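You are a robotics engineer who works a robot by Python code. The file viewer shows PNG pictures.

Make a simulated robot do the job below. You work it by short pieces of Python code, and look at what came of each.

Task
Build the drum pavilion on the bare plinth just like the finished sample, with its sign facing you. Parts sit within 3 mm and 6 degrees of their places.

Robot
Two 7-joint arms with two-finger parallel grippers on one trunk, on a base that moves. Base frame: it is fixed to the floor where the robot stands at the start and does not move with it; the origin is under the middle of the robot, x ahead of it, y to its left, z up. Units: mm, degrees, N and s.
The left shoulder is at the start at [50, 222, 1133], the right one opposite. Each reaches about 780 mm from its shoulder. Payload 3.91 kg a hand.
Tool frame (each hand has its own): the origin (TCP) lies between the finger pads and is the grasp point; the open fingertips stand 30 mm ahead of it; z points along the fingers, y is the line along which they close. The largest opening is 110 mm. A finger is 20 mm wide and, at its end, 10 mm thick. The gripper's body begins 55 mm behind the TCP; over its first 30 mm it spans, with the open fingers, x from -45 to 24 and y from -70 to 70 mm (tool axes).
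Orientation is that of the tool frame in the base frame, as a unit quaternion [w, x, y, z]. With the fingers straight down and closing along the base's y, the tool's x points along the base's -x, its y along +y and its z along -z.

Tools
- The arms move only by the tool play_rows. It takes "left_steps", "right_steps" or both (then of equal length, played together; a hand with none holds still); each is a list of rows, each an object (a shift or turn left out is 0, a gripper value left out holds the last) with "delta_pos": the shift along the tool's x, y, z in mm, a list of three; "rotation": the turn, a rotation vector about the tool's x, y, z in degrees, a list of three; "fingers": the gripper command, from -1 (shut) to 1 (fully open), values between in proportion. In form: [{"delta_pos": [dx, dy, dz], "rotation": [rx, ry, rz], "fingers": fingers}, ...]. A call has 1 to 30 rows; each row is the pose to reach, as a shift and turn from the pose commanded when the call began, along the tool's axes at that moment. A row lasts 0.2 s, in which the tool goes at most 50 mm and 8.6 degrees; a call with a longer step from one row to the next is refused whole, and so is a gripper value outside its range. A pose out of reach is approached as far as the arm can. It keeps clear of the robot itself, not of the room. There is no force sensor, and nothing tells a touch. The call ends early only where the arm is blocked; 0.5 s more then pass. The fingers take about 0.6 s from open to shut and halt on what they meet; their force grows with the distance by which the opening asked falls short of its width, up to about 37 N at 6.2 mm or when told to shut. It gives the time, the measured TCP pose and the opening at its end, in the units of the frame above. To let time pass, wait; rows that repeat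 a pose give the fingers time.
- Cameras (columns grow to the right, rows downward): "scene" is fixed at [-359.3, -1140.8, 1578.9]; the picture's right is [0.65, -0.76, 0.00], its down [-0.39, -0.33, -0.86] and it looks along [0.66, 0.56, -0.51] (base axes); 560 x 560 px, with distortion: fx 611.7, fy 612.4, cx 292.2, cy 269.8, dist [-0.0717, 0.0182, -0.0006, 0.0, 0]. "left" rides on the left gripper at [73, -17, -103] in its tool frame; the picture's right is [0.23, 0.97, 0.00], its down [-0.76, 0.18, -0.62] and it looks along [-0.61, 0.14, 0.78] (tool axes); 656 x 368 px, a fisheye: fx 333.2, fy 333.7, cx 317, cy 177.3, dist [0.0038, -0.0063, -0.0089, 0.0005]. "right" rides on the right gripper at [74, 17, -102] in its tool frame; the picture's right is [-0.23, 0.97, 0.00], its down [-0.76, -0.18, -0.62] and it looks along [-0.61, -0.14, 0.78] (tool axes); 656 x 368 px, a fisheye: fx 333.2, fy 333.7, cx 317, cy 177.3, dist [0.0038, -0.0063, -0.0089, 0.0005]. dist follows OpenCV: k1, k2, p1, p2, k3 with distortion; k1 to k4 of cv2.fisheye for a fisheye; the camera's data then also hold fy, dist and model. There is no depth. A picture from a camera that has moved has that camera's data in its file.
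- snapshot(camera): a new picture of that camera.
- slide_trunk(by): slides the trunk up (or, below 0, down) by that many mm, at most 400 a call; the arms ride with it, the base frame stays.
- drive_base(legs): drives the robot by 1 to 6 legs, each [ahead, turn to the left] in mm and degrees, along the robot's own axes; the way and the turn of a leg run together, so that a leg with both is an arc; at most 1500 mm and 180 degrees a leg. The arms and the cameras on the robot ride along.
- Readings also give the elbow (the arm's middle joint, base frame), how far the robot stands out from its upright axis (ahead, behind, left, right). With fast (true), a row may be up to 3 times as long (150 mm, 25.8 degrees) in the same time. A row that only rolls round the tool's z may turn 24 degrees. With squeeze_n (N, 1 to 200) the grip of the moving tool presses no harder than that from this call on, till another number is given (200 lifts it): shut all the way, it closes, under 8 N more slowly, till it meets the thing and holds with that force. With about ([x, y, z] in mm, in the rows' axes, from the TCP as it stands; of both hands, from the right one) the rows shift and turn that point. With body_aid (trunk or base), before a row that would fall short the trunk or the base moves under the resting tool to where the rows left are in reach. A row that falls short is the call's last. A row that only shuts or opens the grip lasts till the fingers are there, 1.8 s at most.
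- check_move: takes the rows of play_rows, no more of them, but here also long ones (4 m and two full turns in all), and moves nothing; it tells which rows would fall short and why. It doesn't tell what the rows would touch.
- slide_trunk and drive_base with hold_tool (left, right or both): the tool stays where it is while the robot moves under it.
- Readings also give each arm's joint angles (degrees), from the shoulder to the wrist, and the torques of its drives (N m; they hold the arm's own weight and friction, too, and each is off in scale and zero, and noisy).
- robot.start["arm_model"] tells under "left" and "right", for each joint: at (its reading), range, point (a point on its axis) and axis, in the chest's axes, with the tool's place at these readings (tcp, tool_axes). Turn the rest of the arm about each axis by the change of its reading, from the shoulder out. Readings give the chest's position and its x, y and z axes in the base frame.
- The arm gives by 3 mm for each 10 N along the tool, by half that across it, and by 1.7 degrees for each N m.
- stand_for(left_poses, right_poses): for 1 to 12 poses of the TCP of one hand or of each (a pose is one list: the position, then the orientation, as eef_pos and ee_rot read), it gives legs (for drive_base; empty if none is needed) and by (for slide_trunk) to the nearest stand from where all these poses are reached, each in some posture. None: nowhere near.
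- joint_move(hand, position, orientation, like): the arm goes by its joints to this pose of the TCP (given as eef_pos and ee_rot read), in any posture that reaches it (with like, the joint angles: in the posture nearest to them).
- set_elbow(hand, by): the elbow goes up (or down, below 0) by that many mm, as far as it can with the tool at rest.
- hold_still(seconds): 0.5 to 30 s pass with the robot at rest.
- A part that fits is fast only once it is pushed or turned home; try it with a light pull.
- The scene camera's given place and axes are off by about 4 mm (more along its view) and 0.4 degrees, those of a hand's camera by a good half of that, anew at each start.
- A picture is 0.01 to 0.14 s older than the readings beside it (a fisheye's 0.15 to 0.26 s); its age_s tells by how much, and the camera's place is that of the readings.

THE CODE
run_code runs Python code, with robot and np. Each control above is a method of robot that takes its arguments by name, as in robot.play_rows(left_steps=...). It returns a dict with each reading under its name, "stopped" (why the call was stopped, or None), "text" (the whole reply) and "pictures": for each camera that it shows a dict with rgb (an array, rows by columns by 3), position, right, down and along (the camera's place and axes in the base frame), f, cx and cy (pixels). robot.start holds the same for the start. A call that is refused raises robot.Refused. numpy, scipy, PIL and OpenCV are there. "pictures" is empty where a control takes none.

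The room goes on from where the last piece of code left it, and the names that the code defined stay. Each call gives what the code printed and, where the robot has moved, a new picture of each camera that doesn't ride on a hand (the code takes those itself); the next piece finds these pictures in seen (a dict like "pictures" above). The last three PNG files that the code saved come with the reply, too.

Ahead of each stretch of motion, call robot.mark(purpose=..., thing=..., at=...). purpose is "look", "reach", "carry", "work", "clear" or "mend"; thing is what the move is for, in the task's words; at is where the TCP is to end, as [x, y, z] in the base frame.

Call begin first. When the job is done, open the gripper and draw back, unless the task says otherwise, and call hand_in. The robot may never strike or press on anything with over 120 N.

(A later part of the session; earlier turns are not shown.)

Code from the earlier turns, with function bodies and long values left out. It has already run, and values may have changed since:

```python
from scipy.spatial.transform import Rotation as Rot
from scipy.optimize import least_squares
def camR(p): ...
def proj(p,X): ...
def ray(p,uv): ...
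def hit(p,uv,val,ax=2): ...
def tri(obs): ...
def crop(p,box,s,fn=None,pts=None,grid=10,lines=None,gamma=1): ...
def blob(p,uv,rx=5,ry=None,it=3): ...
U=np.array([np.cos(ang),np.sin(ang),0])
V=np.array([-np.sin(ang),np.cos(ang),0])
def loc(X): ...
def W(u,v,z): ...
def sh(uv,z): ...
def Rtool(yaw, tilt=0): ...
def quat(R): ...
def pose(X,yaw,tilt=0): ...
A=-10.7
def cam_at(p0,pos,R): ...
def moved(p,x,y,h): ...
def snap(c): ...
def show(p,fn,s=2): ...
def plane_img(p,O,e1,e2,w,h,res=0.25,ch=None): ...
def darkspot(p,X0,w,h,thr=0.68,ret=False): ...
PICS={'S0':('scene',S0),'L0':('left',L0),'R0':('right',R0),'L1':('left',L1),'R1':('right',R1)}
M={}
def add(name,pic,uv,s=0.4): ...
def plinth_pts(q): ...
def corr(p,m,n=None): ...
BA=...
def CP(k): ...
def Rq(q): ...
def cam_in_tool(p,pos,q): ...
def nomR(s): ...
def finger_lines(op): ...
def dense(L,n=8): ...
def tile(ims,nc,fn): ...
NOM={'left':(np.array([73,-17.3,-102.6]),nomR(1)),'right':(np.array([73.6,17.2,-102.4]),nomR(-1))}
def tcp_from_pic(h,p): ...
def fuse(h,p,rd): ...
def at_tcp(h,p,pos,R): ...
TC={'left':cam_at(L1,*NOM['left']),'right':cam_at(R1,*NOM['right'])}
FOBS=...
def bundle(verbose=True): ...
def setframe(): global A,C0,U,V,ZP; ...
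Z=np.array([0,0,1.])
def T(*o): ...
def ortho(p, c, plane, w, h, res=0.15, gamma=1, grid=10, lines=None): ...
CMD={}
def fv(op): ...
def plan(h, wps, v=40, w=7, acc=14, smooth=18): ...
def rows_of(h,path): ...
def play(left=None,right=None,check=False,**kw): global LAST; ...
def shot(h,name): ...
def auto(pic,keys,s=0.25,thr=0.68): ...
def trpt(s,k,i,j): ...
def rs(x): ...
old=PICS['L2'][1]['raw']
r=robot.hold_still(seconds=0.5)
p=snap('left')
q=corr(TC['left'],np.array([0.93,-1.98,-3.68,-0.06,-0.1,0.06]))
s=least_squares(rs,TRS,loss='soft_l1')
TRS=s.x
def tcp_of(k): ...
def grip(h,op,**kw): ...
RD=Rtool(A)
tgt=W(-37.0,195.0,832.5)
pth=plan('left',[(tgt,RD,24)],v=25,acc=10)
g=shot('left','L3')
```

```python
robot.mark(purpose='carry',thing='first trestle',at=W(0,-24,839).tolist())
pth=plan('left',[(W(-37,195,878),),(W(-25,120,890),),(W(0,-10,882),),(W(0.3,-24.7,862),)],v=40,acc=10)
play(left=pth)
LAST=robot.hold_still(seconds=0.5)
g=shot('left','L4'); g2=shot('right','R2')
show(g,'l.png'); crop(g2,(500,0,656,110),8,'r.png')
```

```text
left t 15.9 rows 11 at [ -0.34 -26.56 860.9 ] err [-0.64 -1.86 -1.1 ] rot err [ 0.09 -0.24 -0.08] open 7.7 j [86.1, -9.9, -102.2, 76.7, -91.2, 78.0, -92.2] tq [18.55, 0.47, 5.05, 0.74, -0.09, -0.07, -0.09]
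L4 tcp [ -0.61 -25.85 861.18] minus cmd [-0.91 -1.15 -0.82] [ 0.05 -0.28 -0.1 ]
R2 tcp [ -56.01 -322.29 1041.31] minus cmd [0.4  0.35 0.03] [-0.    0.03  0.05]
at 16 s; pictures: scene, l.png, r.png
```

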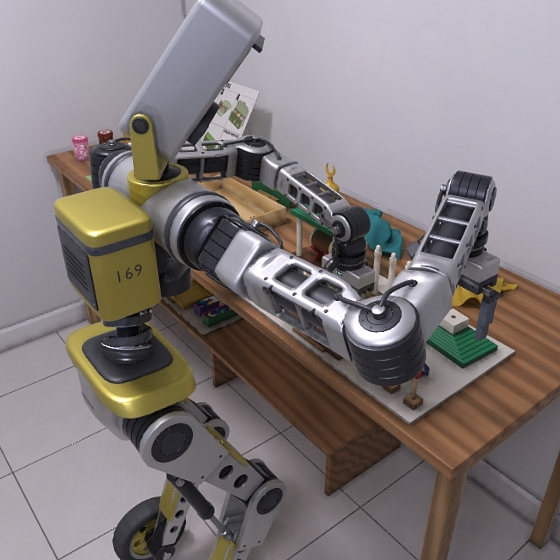

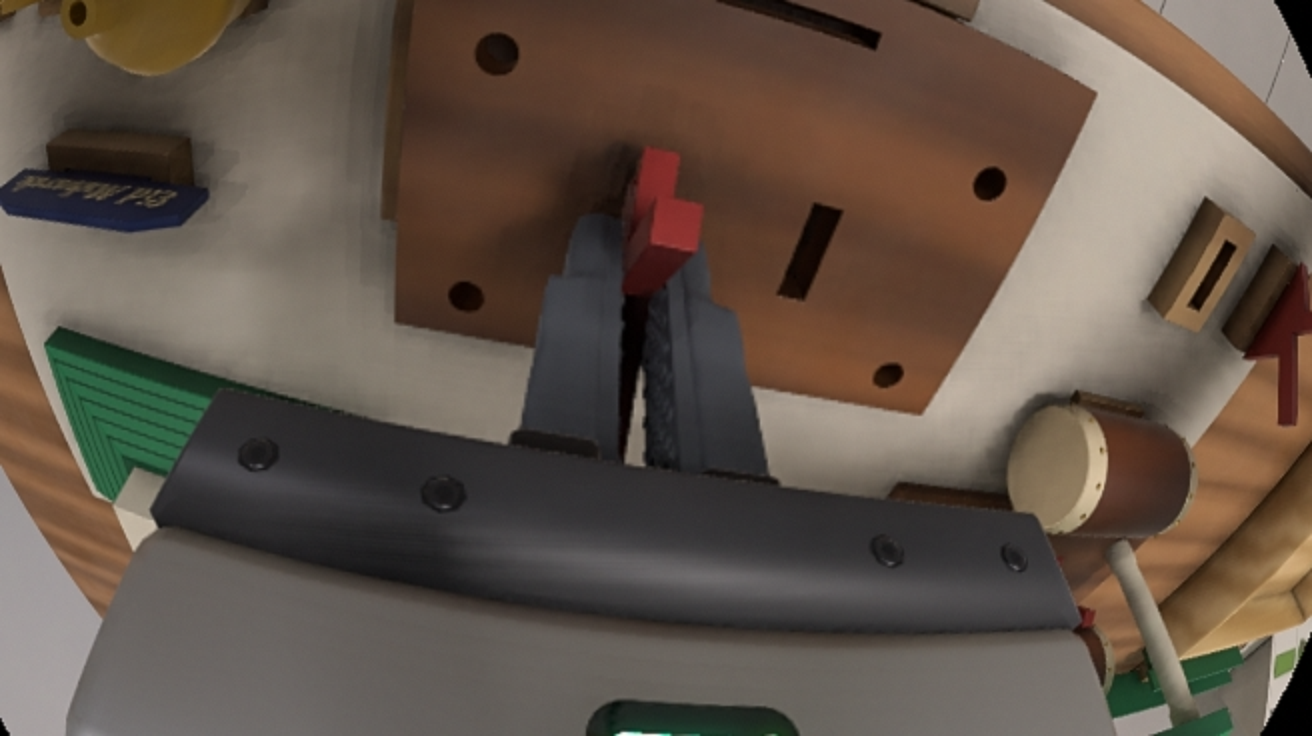

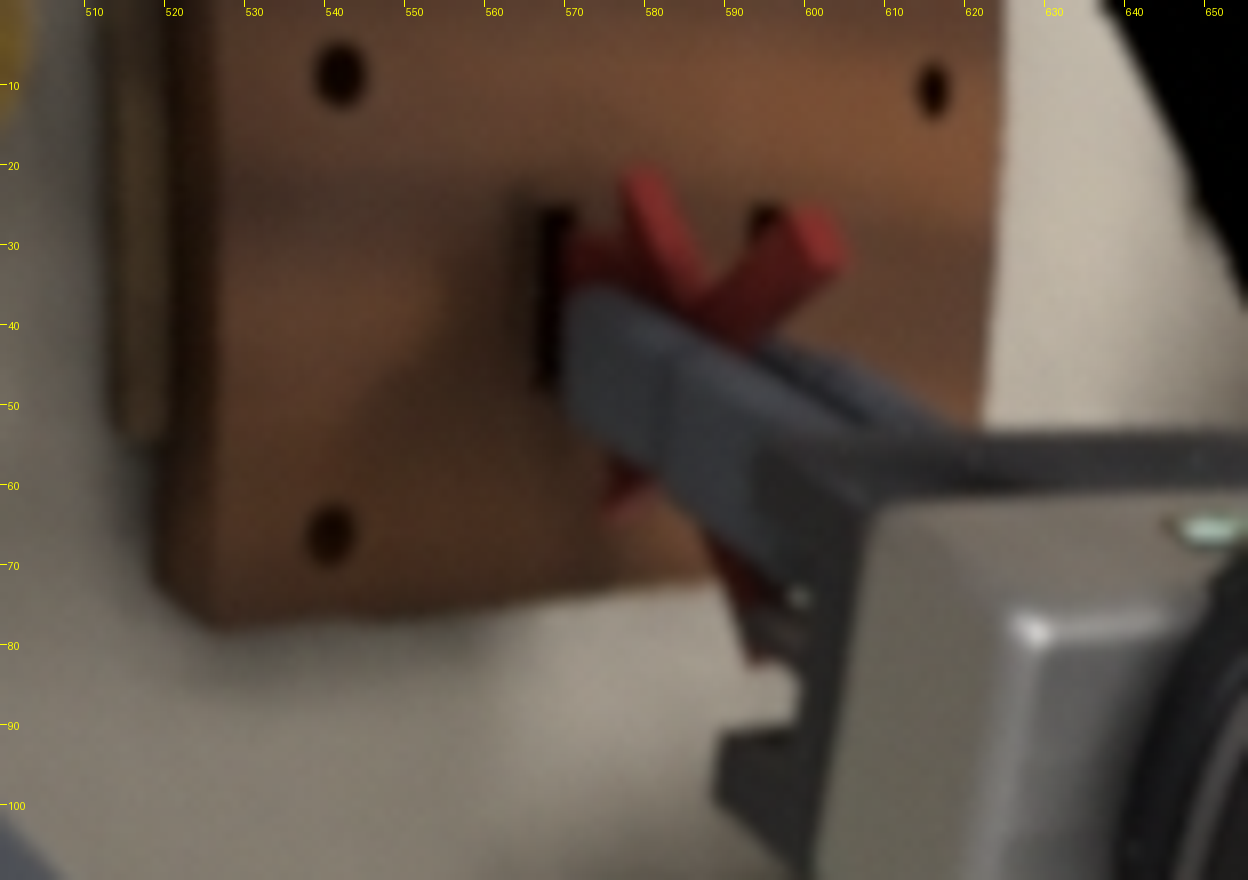

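```python
auto('L4',['NL','FL','FR','NR','TL'])
auto('R2',['NL','FR','NR'])
add('dometop','L4',(38.3,5.6),0.8)
bundle(['L2','L4','R2']); setframe()
tile([crop(PICS['L3'][1],(300,62,370,152),8,gamma=.7),crop(PICS['L4'][1],(300,62,370,152),8,gamma=.7)],2,'a.png')
print(loc(tcp_of('L4')[0]),loc(CMD['left'][0]))
```

```text
L4 NL [494.55  91.58] off [-0.48  0.83  0.  ] [10.8 11. ]
L4 FL [443.71 187.26] off [-0.35  0.8   0.  ] [11.  10.6]
L4 FR [232.54 147.98] off [-0.28  0.56  0.  ] [10.8 10.6]
L4 NR [247.99  26.62] off [-0.43  0.76  0.  ] [10.8 10.8]
L4 TL [404.13 126.29] off [-0.49  0.69  0.  ] [31.   9.2]
R2 NL [616.19  10.86] off [0.42 0.55 0.  ] [ 9.6 10. ]
R2 FR [540.91  66.35] off [0.15 0.93 0.  ] [9.6 9.8]
R2 NR [542.04   8.91] off [0.5  0.68 0.  ] [ 9.8 10. ]
cost 23.6 136 finger [ 9.69  0.64 30.01]
q [ 534.92 -500.99  807.56  -10.69   36.06   68.18   24.11  -62.05  -62.09  -72.13] sd [0.68 0.42 1.18 0.09]
scene [ 0.34 -0.43  0.24 -0.13 -0.3  -0.09 -0.  ] sd [3.06 3.1  3.09 0.13 0.13 0.17]
left [ 0.61 -1.87 -5.09 -0.09  0.01  0.08 -0.02] sd [0.27 0.54 1.04 0.11 0.08 0.07]
right [ 2.19  3.36  7.77 -0.1   0.02  0.    0.  ] sd [0.34 0.57 0.94 0.13 0.1  0.08]
L2 [-0.43 -0.93 -0.12 -0.02  0.01 -0.06] worst (0.23, 'matNL')
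L4 [ 0.22 -0.36 -0.14  0.   -0.   -0.  ] worst (0.19, 'dometop')
R2 [-0.24 -0.19  0.02 -0.01  0.01  0.  ] worst (0.14, 'FR')
[ -0.02 -26.49 861.05] [  0.6  -25.03 862.  ]
at 16 s; pictures: a.png
```

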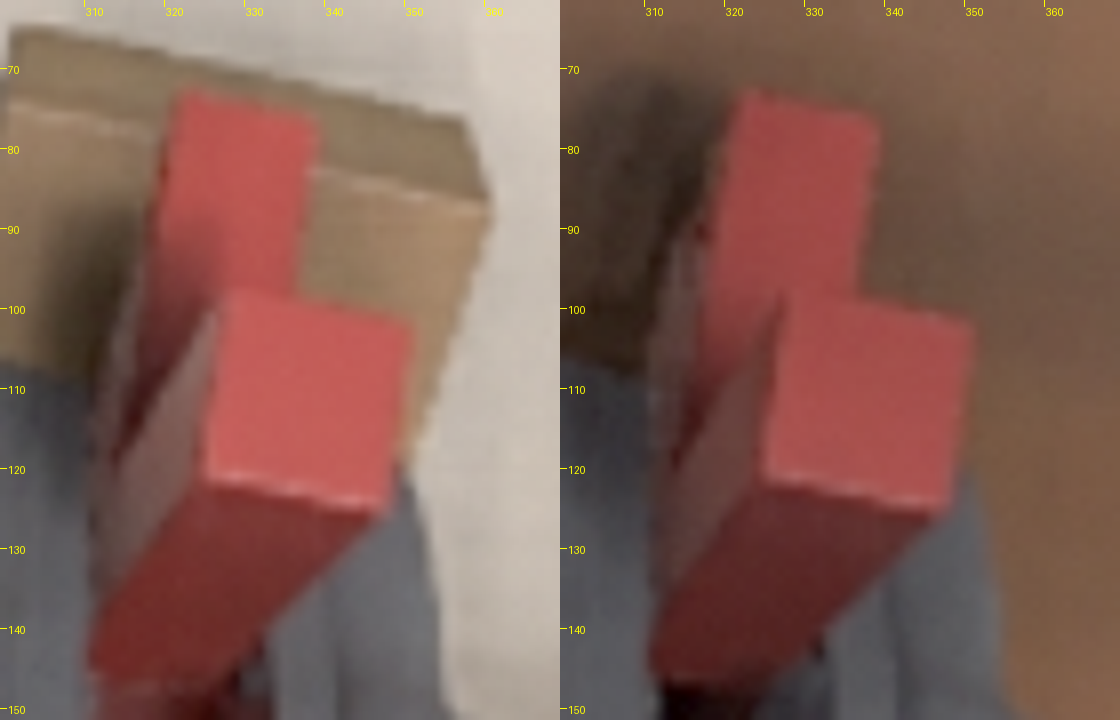

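```python
def fit_tr(obs,x0,z0):
    def f(x):
        R=Rot.from_rotvec(np.radians(x[3:6])); o=[]
        for pic,L,w in obs:
            for k,i,j,uv in L: o.append(w*(proj(CP(pic),W(*(R.apply(trpt(TRS,k,i,j))+x[:3])))[0]-uv))
        o.append([(x[2]-z0)/2.0]); o.append(x[3:6]/1.0)
        return np.concatenate(o)
    s=least_squares(f,list(x0)+[z0,0,0,0]); print('trestle',s.x,'res',s.fun); return s.x
held=[('foot',-1,-1,(321.7,72.3)),('foot',-1,1,(339.7,76.2)),('out',-1,-1,(327.7,96.8)),('out',-1,1,(351.3,101.7)),('top',-1,-1,(324.8,120.6)),('top',-1,1,(347.8,125.6))]
x=fit_tr([('L4',held,1)],(0,-25),828.2)
def tr_lines(x,ten=14):
    R=Rot.from_rotvec(np.radians(x[3:6])); s=TRS; Ls=[]
    for j in(-1,1):
        pr=[(-14.5,-ten),(-14.5,0),(-s[0],0),(-11.5,16),(-s[1],s[2]),(-s[3],s[4]),(0,s[5]),(s[3],s[4]),(s[1],s[2]),(11.5,16),(s[0],0),(14.5,0),(14.5,-ten),(-14.5,-ten)]
        Ls.append(np.array([W(*(R.apply([a,j*s[6]/2,z])+x[:3])) for a,z in pr]))
    return Ls
crop(PICS['R2'][1],(550,5,620,95),12,'a.png',gamma=.6,lines=[proj(CP('R2'),L) for L in tr_lines(x)])
crop(PICS['R2'][1],(550,5,620,95),12,'b.png',gamma=.6)
```

```text
trestle [  0.16 -26.2  828.57   0.17  -0.38   0.08] res [ 0.44 -0.1  -0.49 -0.23  0.46  0.18 -0.37  0.24 -0.21 -0.01  0.15 -0.17  0.19  0.17 -0.38  0.08]
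at 16 s; pictures: a.png, b.png
```

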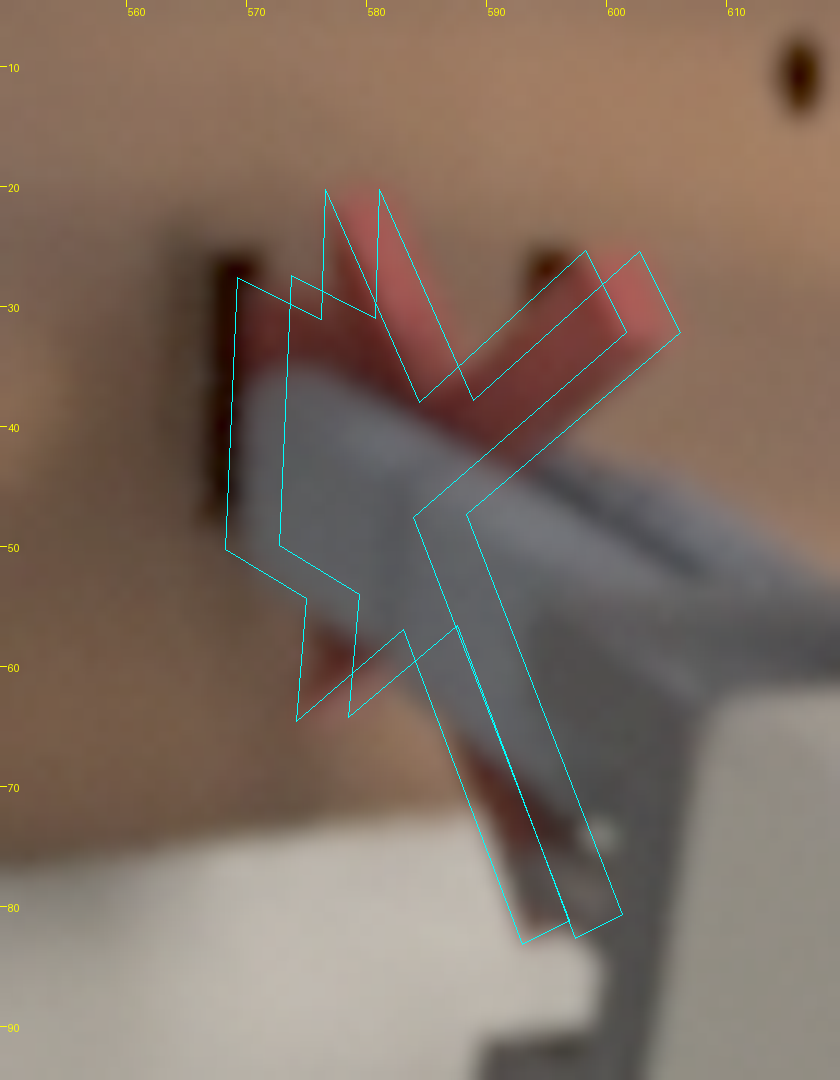

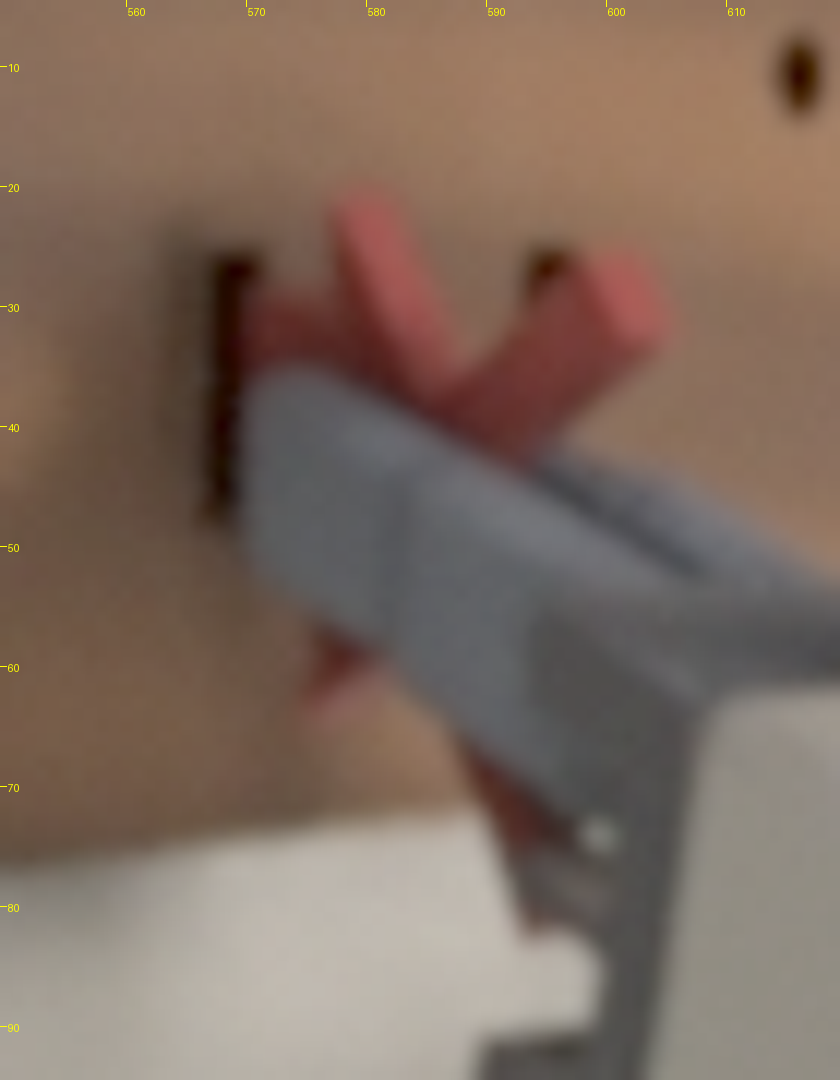

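```python
def rel(h,steps,op=None,dR=None):
    p,R,o=CMD[h]; R=R if dR is None else dR*R
    return [(p+s[0]*U+s[1]*V+s[2]*Z,R,o if op is None else op) for s in steps]
def settle():
    global LAST
    LAST=robot.hold_still(seconds=0.5)
play(left=rel('left',[(-.1,1.9,-2),(-.1,2.0,-4.5),(-.1,2.0,-7.5),(-.1,2.0,-11)]))
g=shot('left','L5'); auto('L5',['NL','FL','FR','NR','TL']); bundle(False); setframe()
print(loc(tcp_of('L5')[0]),loc(CMD['left'][0]))
tile([crop(PICS['L4'][1],(300,62,370,152),8,gamma=.7),crop(PICS['L5'][1],(300,62,370,152),8,gamma=.7)],2,'a.png')
crop(snap('right'),(550,5,620,95),10,'b.png',gamma=.6)
```

```text
left t 17.4 rows 4 at [  1.53 -23.33 850.4 ] err [ 1.03 -0.3  -0.6 ] rot err [-0.01 -0.11 -0.08] open 7.7 j [85.1, -9.8, -103.1, 76.4, -92.0, 77.0, -92.3] tq [17.91, -0.41, 4.95, 0.29, -0.05, -0.01, -0.11]
L5 tcp [  0.87 -23.43 850.42] minus cmd [ 0.37 -0.4  -0.58] [ 0.05 -0.15 -0.04]
L5 NL [498.89  96.25] off [-0.55 -0.5   0.  ] [10.6 10.6]
L5 FL [445.35 194.42] off [-1.82 -0.59  0.  ] [10.6 10.4]
L5 FR [226.96 154.66] off [-1.65  1.79  0.  ] [10.4 10.2]
L5 NR [241.51  28.91] off [-0.39  1.9   0.  ] [10.6 10.6]
L5 TL [404.9  132.36] off [-1.19  0.17  0.  ] [30.2  8.8]
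[  0.73 -24.82 852.32] [  0.44 -23.34 851.  ]
at 17 s; pictures: scene, a.png, b.png
```

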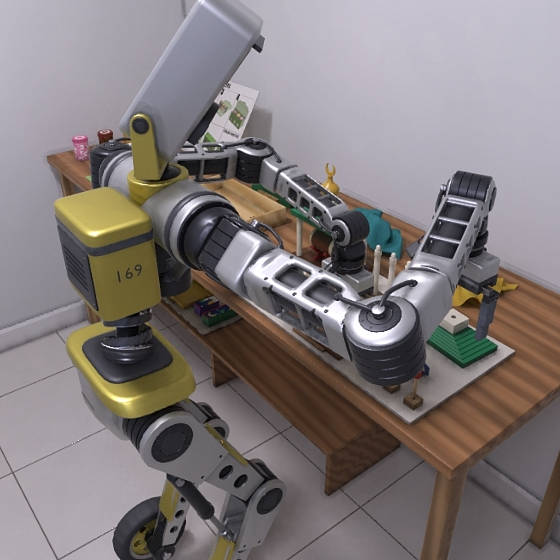

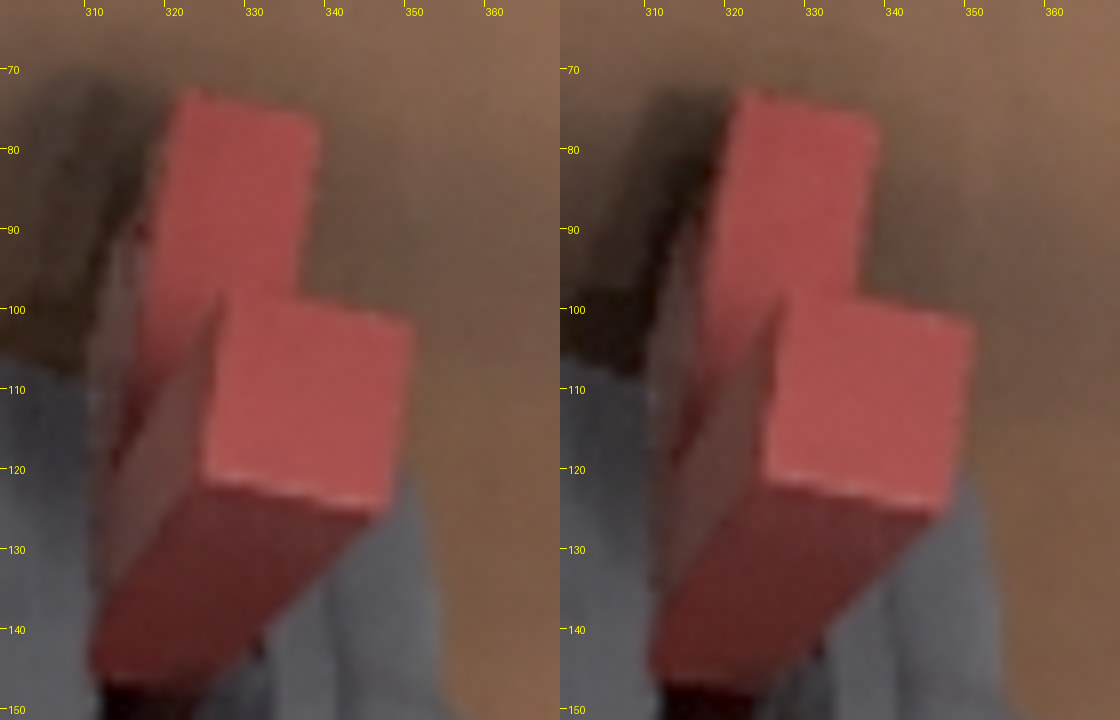

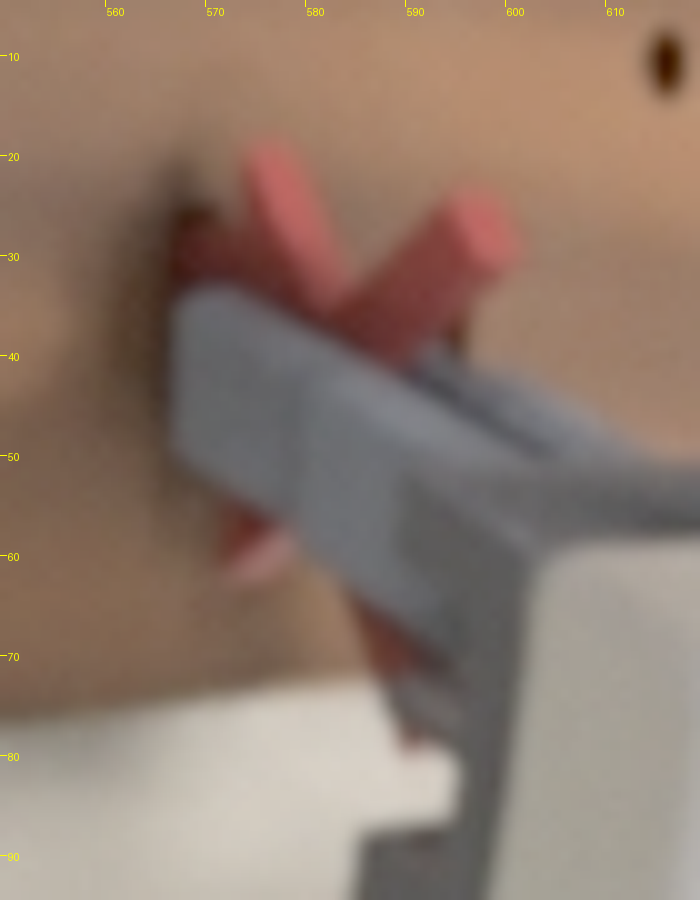

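```python
def drop(pic):
    PICS.pop(pic,None); BA['n'].pop(pic,None)
    for k in M: M[k].pop(pic,None)
drop('L5'); bundle(False); setframe()
play(left=rel('left',[(-.2,0,-4),(-.3,0,-8),(-.3,0,-11),(-.3,0,-12.5)]))
settle()
g=shot('left','L5'); auto('L5',['NL','FL','FR','NR','TL']); bundle(False); setframe()
print(loc(tcp_of('L5')[0]),loc(CMD['left'][0]),ZP)
x=fit_tr([('L5',held,1)],(0,-25),808)
tile([crop(PICS['L4'][1],(300,62,370,152),8,gamma=.7),crop(PICS['L5'][1],(300,62,370,152),8,gamma=.7)],2,'a.png')
crop(snap('right'),(550,5,620,95),10,'b.png',gamma=.6)
```

```text
left t 18.6 rows 4 at [ -0.21 -22.75 839.5 ] err [-0.41  0.28  1.  ] rot err [ 0.1  -0.12 -0.08] open 7.7 j [83.9, -9.9, -104.1, 75.8, -92.8, 75.9, -92.6] tq [17.36, 0.84, 4.27, 0.24, -0.14, 0.19, -0.17]
L5 tcp [  0.57 -22.58 839.64] minus cmd [0.37 0.45 1.14] [-0.01 -0.12  0.05]
L5 NL [509.23 108.05] off [-0.03  1.7   0.  ] [10.6 10.8]
L5 FL [450.55 209.7 ] off [0.27 1.86 0.  ] [10.8 10.6]
L5 FR [220.   169.71] off [0.73 1.28 0.  ] [11.  10.8]
L5 NR [232.78  36.76] off [0.48 1.23 0.  ] [10.8 10.8]
L5 TL [409.19 146.57] off [0.17 1.51 0.  ] [31.   9.2]
[  0.54 -23.91 839.27] [  0.28 -23.33 838.5 ] 807.8260462141727
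trestle [  0.24 -23.83 807.94   0.18  -0.4    0.08] res [ 0.37 -0.09 -0.44 -0.19  0.38  0.04 -0.23  0.17 -0.35  0.05  0.26 -0.04 -0.03  0.18 -0.4   0.08]
at 19 s; pictures: scene, a.png, b.png
```

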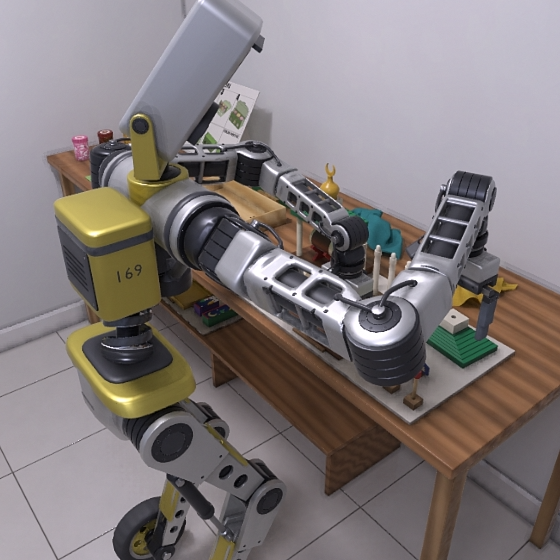

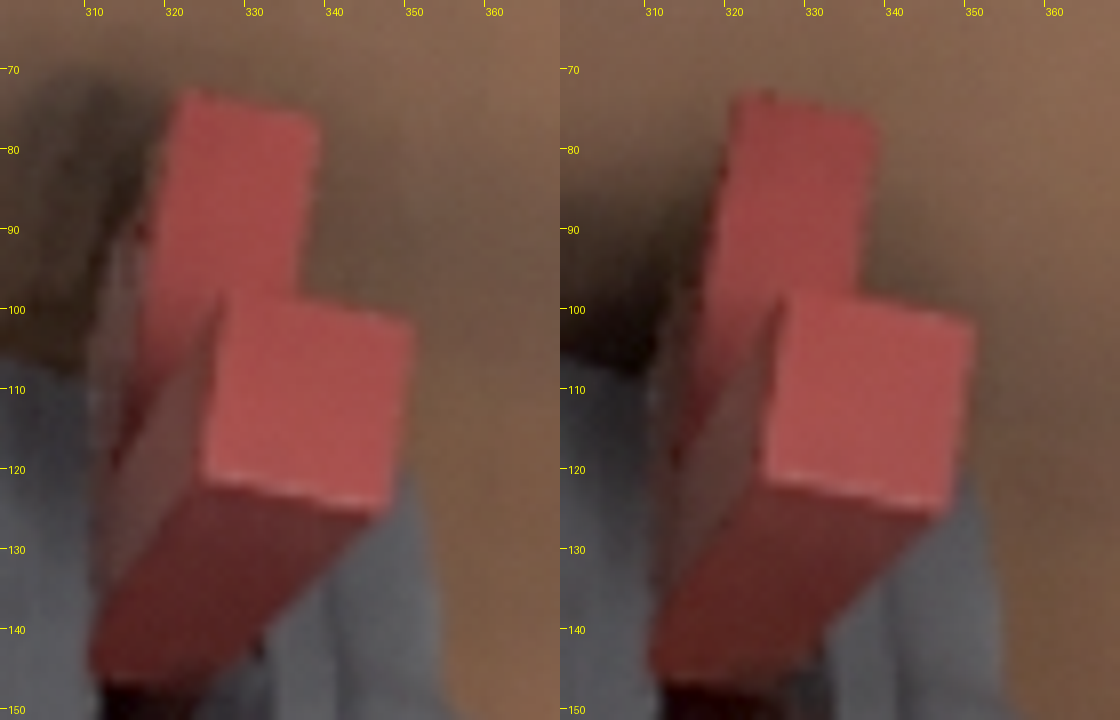

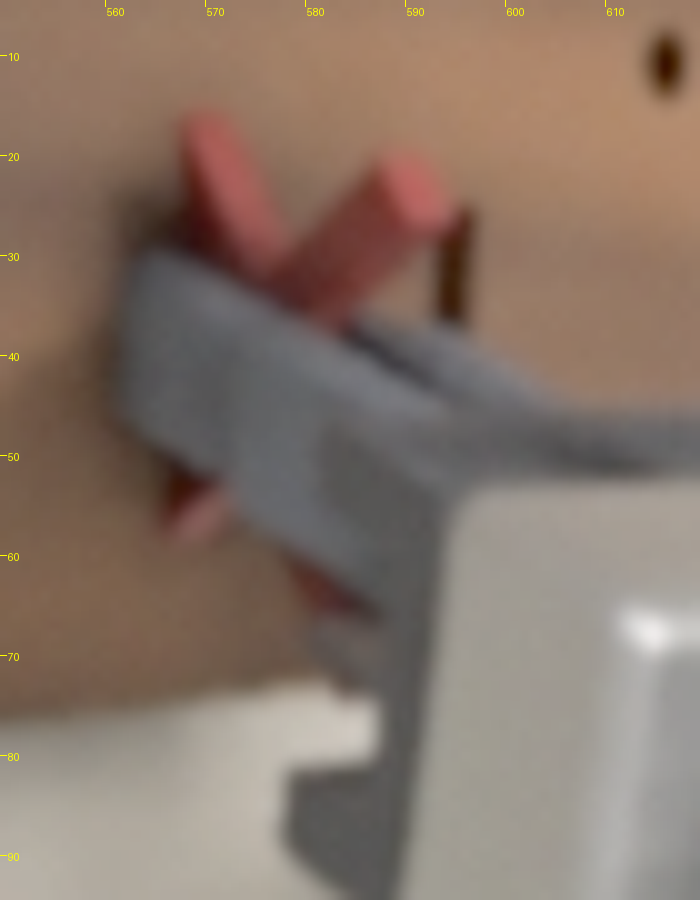

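```python
def pnp(pic,keys=None):
    # camera pose from the plinth's holes; returns corrected camera and TCP
    c,p=PICS[pic]; ks=[k for k in (keys or M) if pic in M.get(k,{}) and k in BA['X']]
    def f(n):
        e=proj(corr(p,BA['m'][c],n),[BA['X'][k] for k in ks])-np.array([M[k][pic][0] for k in ks])
        return np.concatenate([(e/np.array([M[k][pic][1] for k in ks])[:,None]).ravel(),n/np.array([1.2,1.2,1.2,.08,.08,.08])])
    s=least_squares(f,np.zeros(6)); BA['n'][pic]=s.x
    t=tcp_of(pic)[0]; print(pic,'pnp tcp',loc(t),'minus cmd',loc(t)-loc(p['cmd'][0]),'res',np.abs(s.fun[:-6]).max().round(2)); return t
import io,contextlib
def quiet(f,*a,**k):
    with contextlib.redirect_stdout(io.StringIO()): return f(*a,**k)
robot.mark(purpose='work',thing='first trestle (press home, light pull)',at=W(0,-24,839).tolist())
play(left=rel('left',[(0,0,-2),(0,0,-4)])); settle()
shot('left','t1'); quiet(auto,'t1',['NL','FL','FR','NR','TL']); pnp('t1')
play(left=rel('left',[(0,0,4),(0,0,8)])); settle()
shot('left','t2'); quiet(auto,'t2',['NL','FL','FR','NR','TL']); pnp('t2')
tile([crop(PICS[k][1],(300,62,370,152),6,gamma=.7) for k in('L5','t1','t2')],3,'a.png')
```

```text
left t 19.7 rows 2 at [ -0.05 -22.93 839.5 ] err [-0.33  0.4   5.  ] rot err [-0.01 -0.11  0.15] open 7.7 j [83.8, -9.9, -104.1, 75.6, -92.8, 75.9, -92.7] tq [13.49, -0.37, 2.79, -0.91, -0.33, -0.1, -0.23]
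t1 tcp [  0.65 -22.89 839.64] minus cmd [0.37 0.44 5.14] [-0.   -0.12  0.06]
t1 pnp tcp [  0.55 -23.91 839.21] minus cmd [ 0.27 -0.58  4.71] res 0.92
left t 20.9 rows 2 at [ -0.29 -23.28 841.5 ] err [-0.57  0.05 -1.  ] rot err [ 0.09 -0.24  0.15] open 7.7 j [84.2, -9.8, -103.9, 76.0, -92.6, 76.3, -92.4] tq [19.02, 0.22, 4.96, 0.5, -0.02, 0.06, -0.06]
t2 tcp [  0.01 -22.92 841.86] minus cmd [-0.27  0.4  -0.64] [ 0.09 -0.28  0.06]
t2 pnp tcp [  0.48 -23.86 842.14] minus cmd [ 0.2  -0.53 -0.36] res 0.75
at 21 s; pictures: scene, a.png
```

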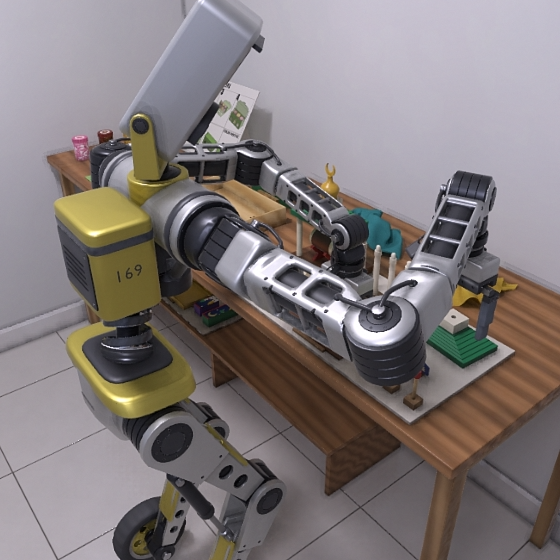

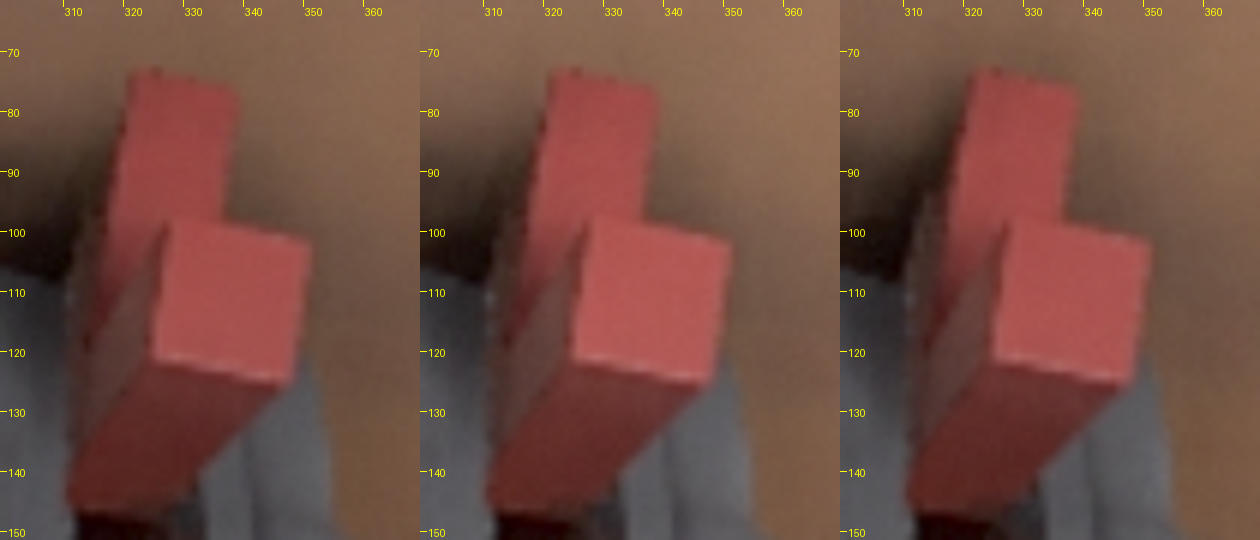

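```python
drop('t1'); drop('t2')
s=least_squares(rs,TRS,loss='soft_l1'); TRS=s.x; print(TRS)
def vcam(h,pos,R): return corr(at_tcp(h,TC[h],pos,R),BA['m'][h])
for u,v,z,t in [(-45,260,935,25),(-55,261,900,30),(-60,261,900,35),(-60,275,920,30),(-70,261,910,32)]:
    q=vcam('left',W(u,v,z),Rtool(A,t)); c=loc(q['position'])
    print((u,v,z,t),c,proj(q,[W(221,282,868),W(221,282,810),W(-37,261,802),W(159,210,1030)]).ravel(),'at roof edge z',c[2]+(868-c[2])*(105-c[0])/(221-c[0]))
print(T(('S0',(335.3,237.5)),('L1',(313.3,207.3))))
for k,uv in (('sampNR',(323,163.5)),('sampNL',(406,180))): print(k,loc(hit(CP('L1'),uv,ZP)))
```

```text
[ 27.65  33.77  39.03  28.31  45.3   16.01   7.67 802.02 -37.24 195.46   0.08 -37.32 260.49   0.49]
(-45, 260, 935, 25) [-160.02  242.17  997.78] [294.38 221.97 299.91 179.23 334.38  -1.1  206.61 352.68] at roof edge z 907.5105029276924
(-55, 261, 900, 30) [-175.05  243.17  952.51] [291.77 231.91 297.96 187.39 328.88  29.72 206.01 366.15] at roof edge z 892.7534946750933
(-60, 261, 900, 35) [-184.17  243.17  941.85] [294.28 213.02 300.9  168.85 330.5   23.74 210.03 345.25] at roof edge z 889.143492223527
(-60, 275, 920, 30) [-180.05  257.17  972.51] [282.34 215.27 288.9  172.38 308.71  10.15 195.06 343.58] at roof edge z 898.2296664034002
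(-70, 261, 910, 32) [-191.81  243.17  958.29] [292.57 218.57 298.74 175.93 326.53  30.37 210.24 346.16] at roof edge z 893.3722188641848
(array([101.92, 120.56, 925.98]), np.float64(0.4))
sampNR [[119.31 138.72 807.83]]
sampNL [[122.29 277.35 807.83]]
at 21 s; pictures: none, as the robot has not moved
```

```python
Bs=[W(220.5,278,868),W(220.5,278,812)]
print('L4',proj(CP('L4'),Bs).ravel(),'L5',proj(CP('L5'),Bs).ravel())
for h,u,v,z,yw,t in [('left',0,24,860,0,0),('left',-60,80,905,0,30),('left',-30,90,905,0,25),('left',-37,260,885,-30,0),('right',-62,0,860,-90,0),('right',-62,0,860,90,0),('right',-62,-72,890,0,0),('right',-36,68,940,0,0),('left',-60,345,900,0,32),('left',-60,345,900,-15,32)]:
    q=vcam(h,W(u,v,z),Rtool(A+yw,t)); c=loc(q['position'])
    f=lambda uu:(c+(np.array([220.5,278,862])-c)*(uu-c[0])/(220.5-c[0]))[1:]
    print((h,u,v,z,yw,t),c,proj(q,Bs).ravel(),f(102),f(157),f(194))
crop(PICS['L5'][1],(500,220,656,368),6,'a.png',gamma=.6)
```

```text
L4 [521.62 360.35 509.81 322.33] L5 [524.89 376.8  513.45 337.63]
('left', 0, 24, 860, 0, 0) [-77.71   6.17 965.51] [491.94 367.35 480.78 326.18] [169.98 903.13] [220.12 884.04] [253.84 871.2 ]
('left', -60, 80, 905, 0, 30) [-180.05   62.17  957.51] [421.08 246.82 421.92 207.7 ] [214.15 890.26] [243.78 877.14] [263.72 868.32]
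('left', -30, 90, 905, 0, 25) [-145.02   72.17  967.78] [424.   259.41 423.31 217.99] [211.27 896.29] [242.24 880.38] [263.08 869.67]
('left', -37, 260, 885, -30, 0) [-113.21  283.41  990.51] [408.11 350.33 400.58 304.21] [279.92 907.63] [279.03 886.45] [278.43 872.2 ]
('right', -62, 0, 860, -90, 0) [-44.43  65.93 958.48] [ 566.97 -138.55  568.79 -182.98] [183.14 905.15] [227.17 885.12] [256.79 871.65]
('right', -62, 0, 860, 90, 0) [-79.57 -65.93 958.48] [146.   383.58 155.11 346.08] [142.18 900.1 ] [205.22 882.42] [247.63 870.52]
('right', -62, -72, 890, 0, 0) [-127.93  -54.43  988.48] [636.69 281.12 619.13 249.13] [164.94 905.02] [217.42 885.05] [252.72 871.62]
('right', -36, 68, 940, 0, 0) [-101.93   85.57 1038.48] [548.08 270.1  529.99 234.18] [207.28 926.86] [240.1  896.76] [262.18 876.5 ]
('left', -60, 345, 900, 0, 32) [-181.81  327.17  948.29] [222.08 212.44 230.91 169.88] [292.48 887.42] [285.76 875.62] [281.24 867.68]
('left', -60, 345, 900, -15, 32) [-182.28  359.31  948.29] [281.44 224.14 287.87 182.1 ] [301.92 887.39] [290.82 875.6 ] [283.35 867.68]
at 21 s; pictures: a.png
```

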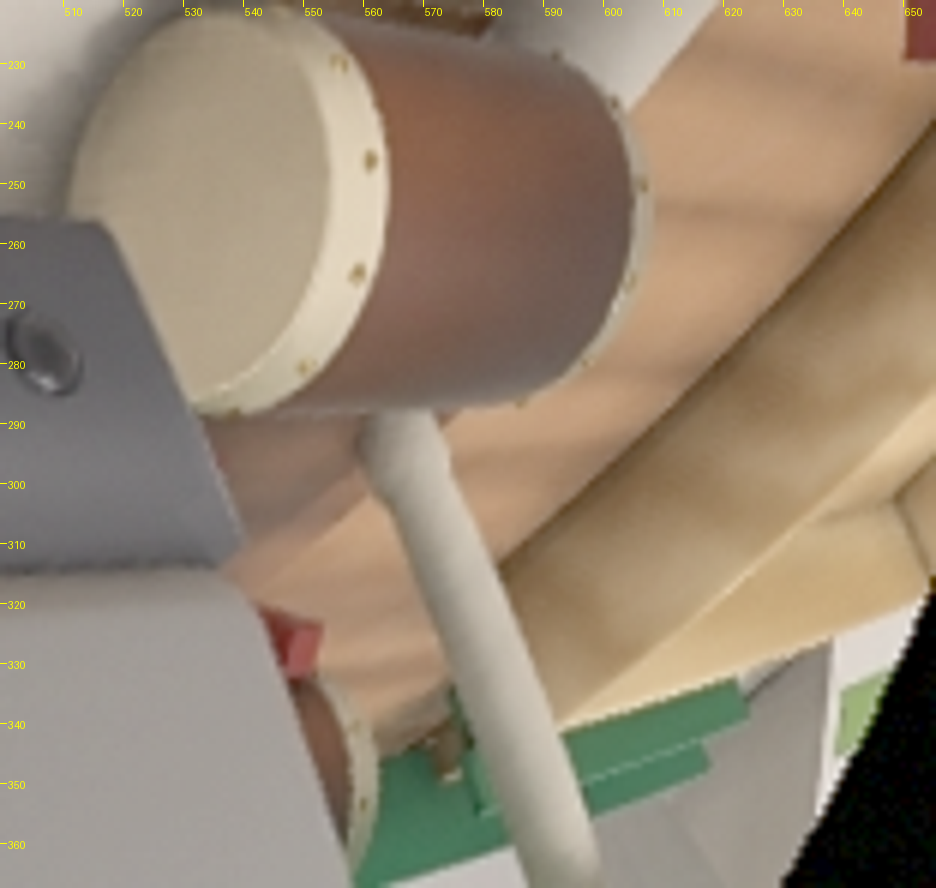

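```python
RD=Rtool(A)
robot.mark(purpose='clear',thing='first trestle',at=W(0,-23,898).tolist())
play(left=rel('left',[(0,0,-4)])+rel('left',[(0,0,-4)],op=26))
robot.mark(purpose='reach',thing='second trestle',at=W(-37,260,833).tolist())
c=loc(CMD['left'][0]); RB=Rtool(A+0.3)
tgt=W(-37.1,259.6,832.5)
pth=plan('left',[(W(c[0],c[1],908),RD,28),(W(-20,120,915),RD,28),(W(-37.1,259.6,905),RB,28),(tgt,RB,26)],v=42,acc=11)
play(left=pth+[(tgt,RB,0)])
settle()
g=shot('left','L6'); crop(g,(170,10,470,250),4,'a.png')
crop(snap('right'),(520,0,640,95),8,'b.png',gamma=.7)
```

```text
left t 22.1 rows 2 at [  0.86 -23.98 838.9 ] err [ 0.58 -0.65  0.4 ] rot err [ 0.09 -0.24  0.15] open 25.7 j [83.9, -10.1, -104.1, 75.5, -92.8, 76.0, -92.6] tq [18.51, 0.16, 4.68, 0.91, -0.02, 0.04, -0.11]
left t 26.4 rows 15 at [-38.6  259.52 832.5 ] err [-1.5  -0.08  0.  ] rot err [ 0.    0.   -0.09] open 7.4 j [87.9, 45.9, -111.5, 124.3, -104.7, 72.0, -98.0] tq [13.66, 0.1, 3.78, 1.44, 0.12, -0.1, -0.14]
L6 tcp [-37.85 259.7  833.01] minus cmd [-0.75  0.1   0.51] [ 0.04 -0.   -0.07]
at 27 s; pictures: scene, a.png, b.png
```

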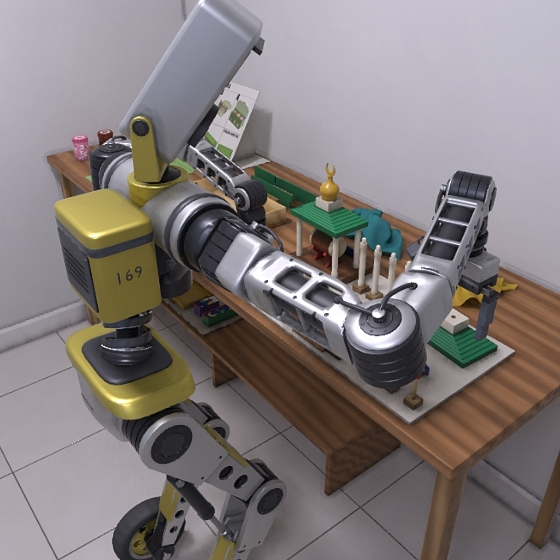

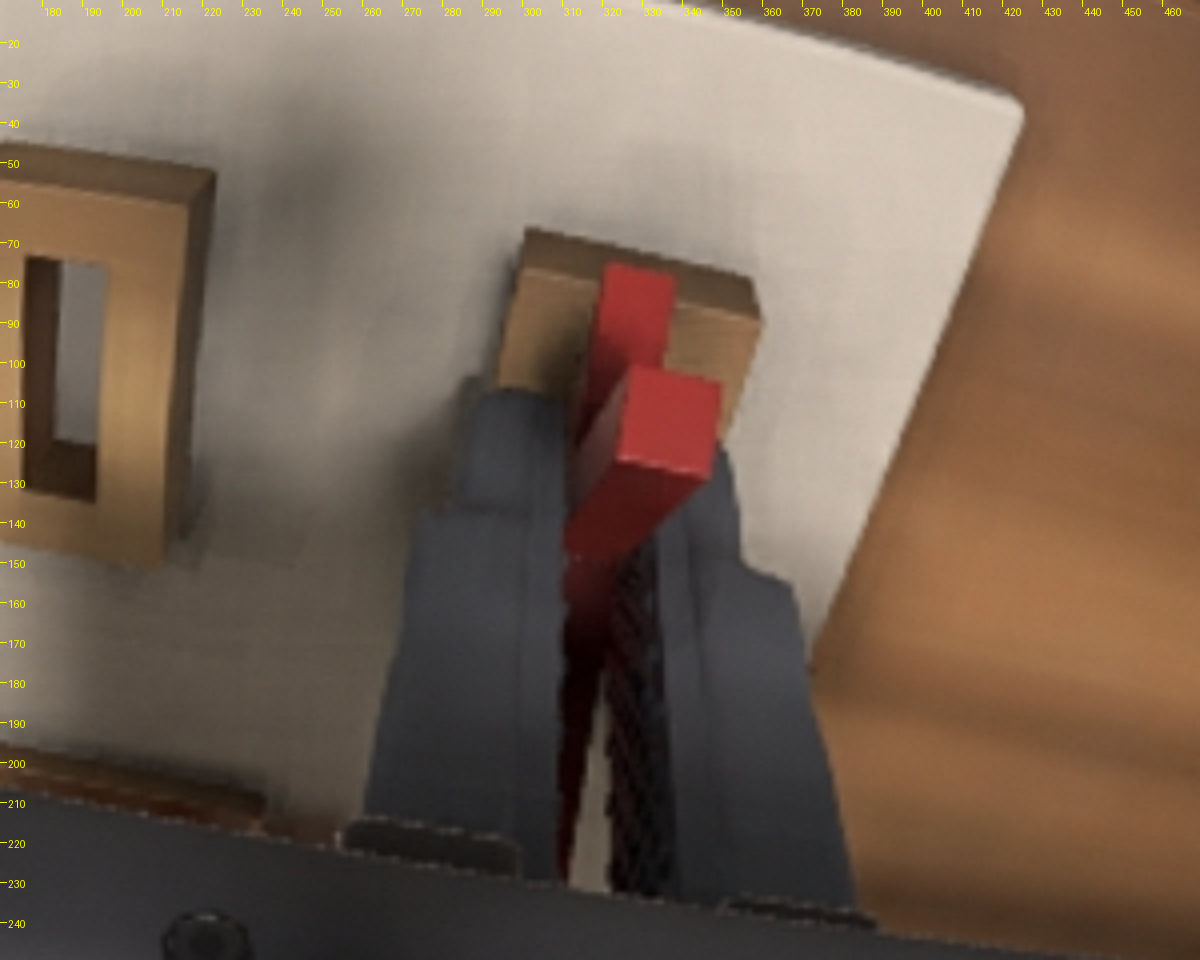

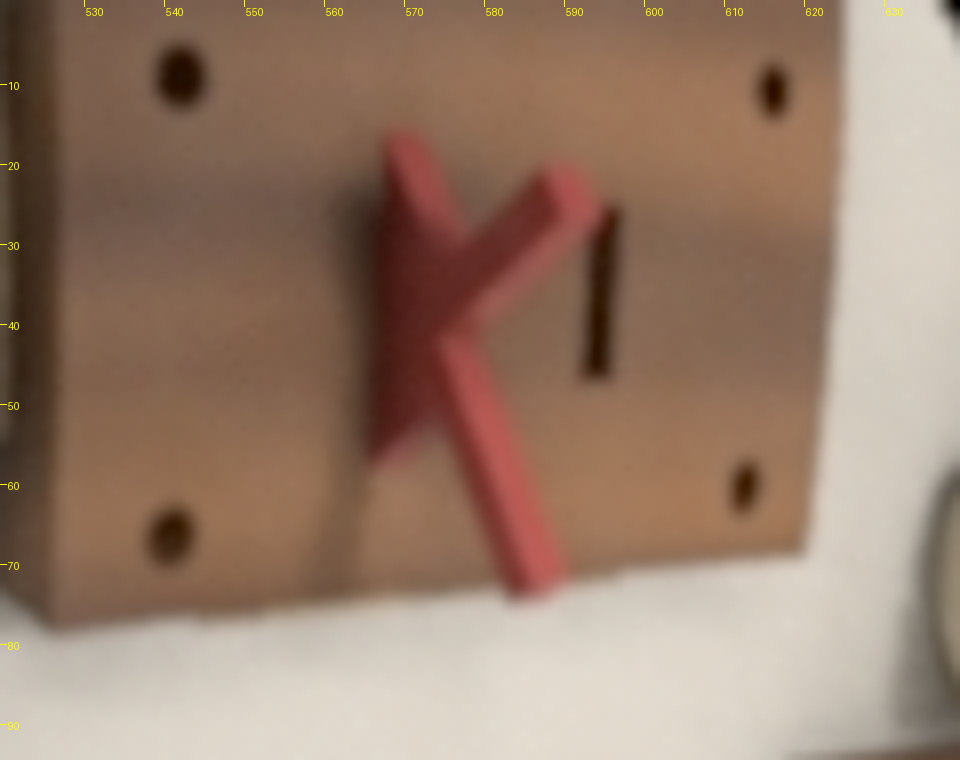

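```python
robot.mark(purpose='carry',thing='second trestle',at=W(0,24,839).tolist())
pth=plan('left',[(W(-37.1,259.6,884),),(W(-28,150,893),RD),(W(-2,40,884),),(W(-0.6,25.3,859),)],v=42,acc=10)
play(left=pth); settle()
g=shot('left','L7')
quiet(auto,'L7',['NL','FL','FR','NR']); bundle(False); setframe()
print(loc(tcp_of('L7')[0]),loc(CMD['left'][0]))
show(g,'l.png')
tile([crop(PICS[k][1],(300,62,370,152),8,gamma=.7) for k in('L4','L7')],2,'a.png')
```

```text
left t 29.6 rows 12 at [ -1.59  25.32 858.4 ] err [-0.99  0.02 -0.6 ] rot err [ 0.11 -0.01  0.32] open 7.3 j [86.3, 0.3, -102.0, 88.6, -93.5, 78.0, -89.9] tq [18.25, 0.61, 4.93, 0.8, -0.06, -0.05, -0.1]
L7 tcp [ -2.18  25.3  858.32] minus cmd [-1.58  0.   -0.68] [0.04 0.02 0.23]
[ -1.39  24.5  858.91] [ -0.32  25.14 859.  ]
at 30 s; pictures: scene, l.png, a.png
```

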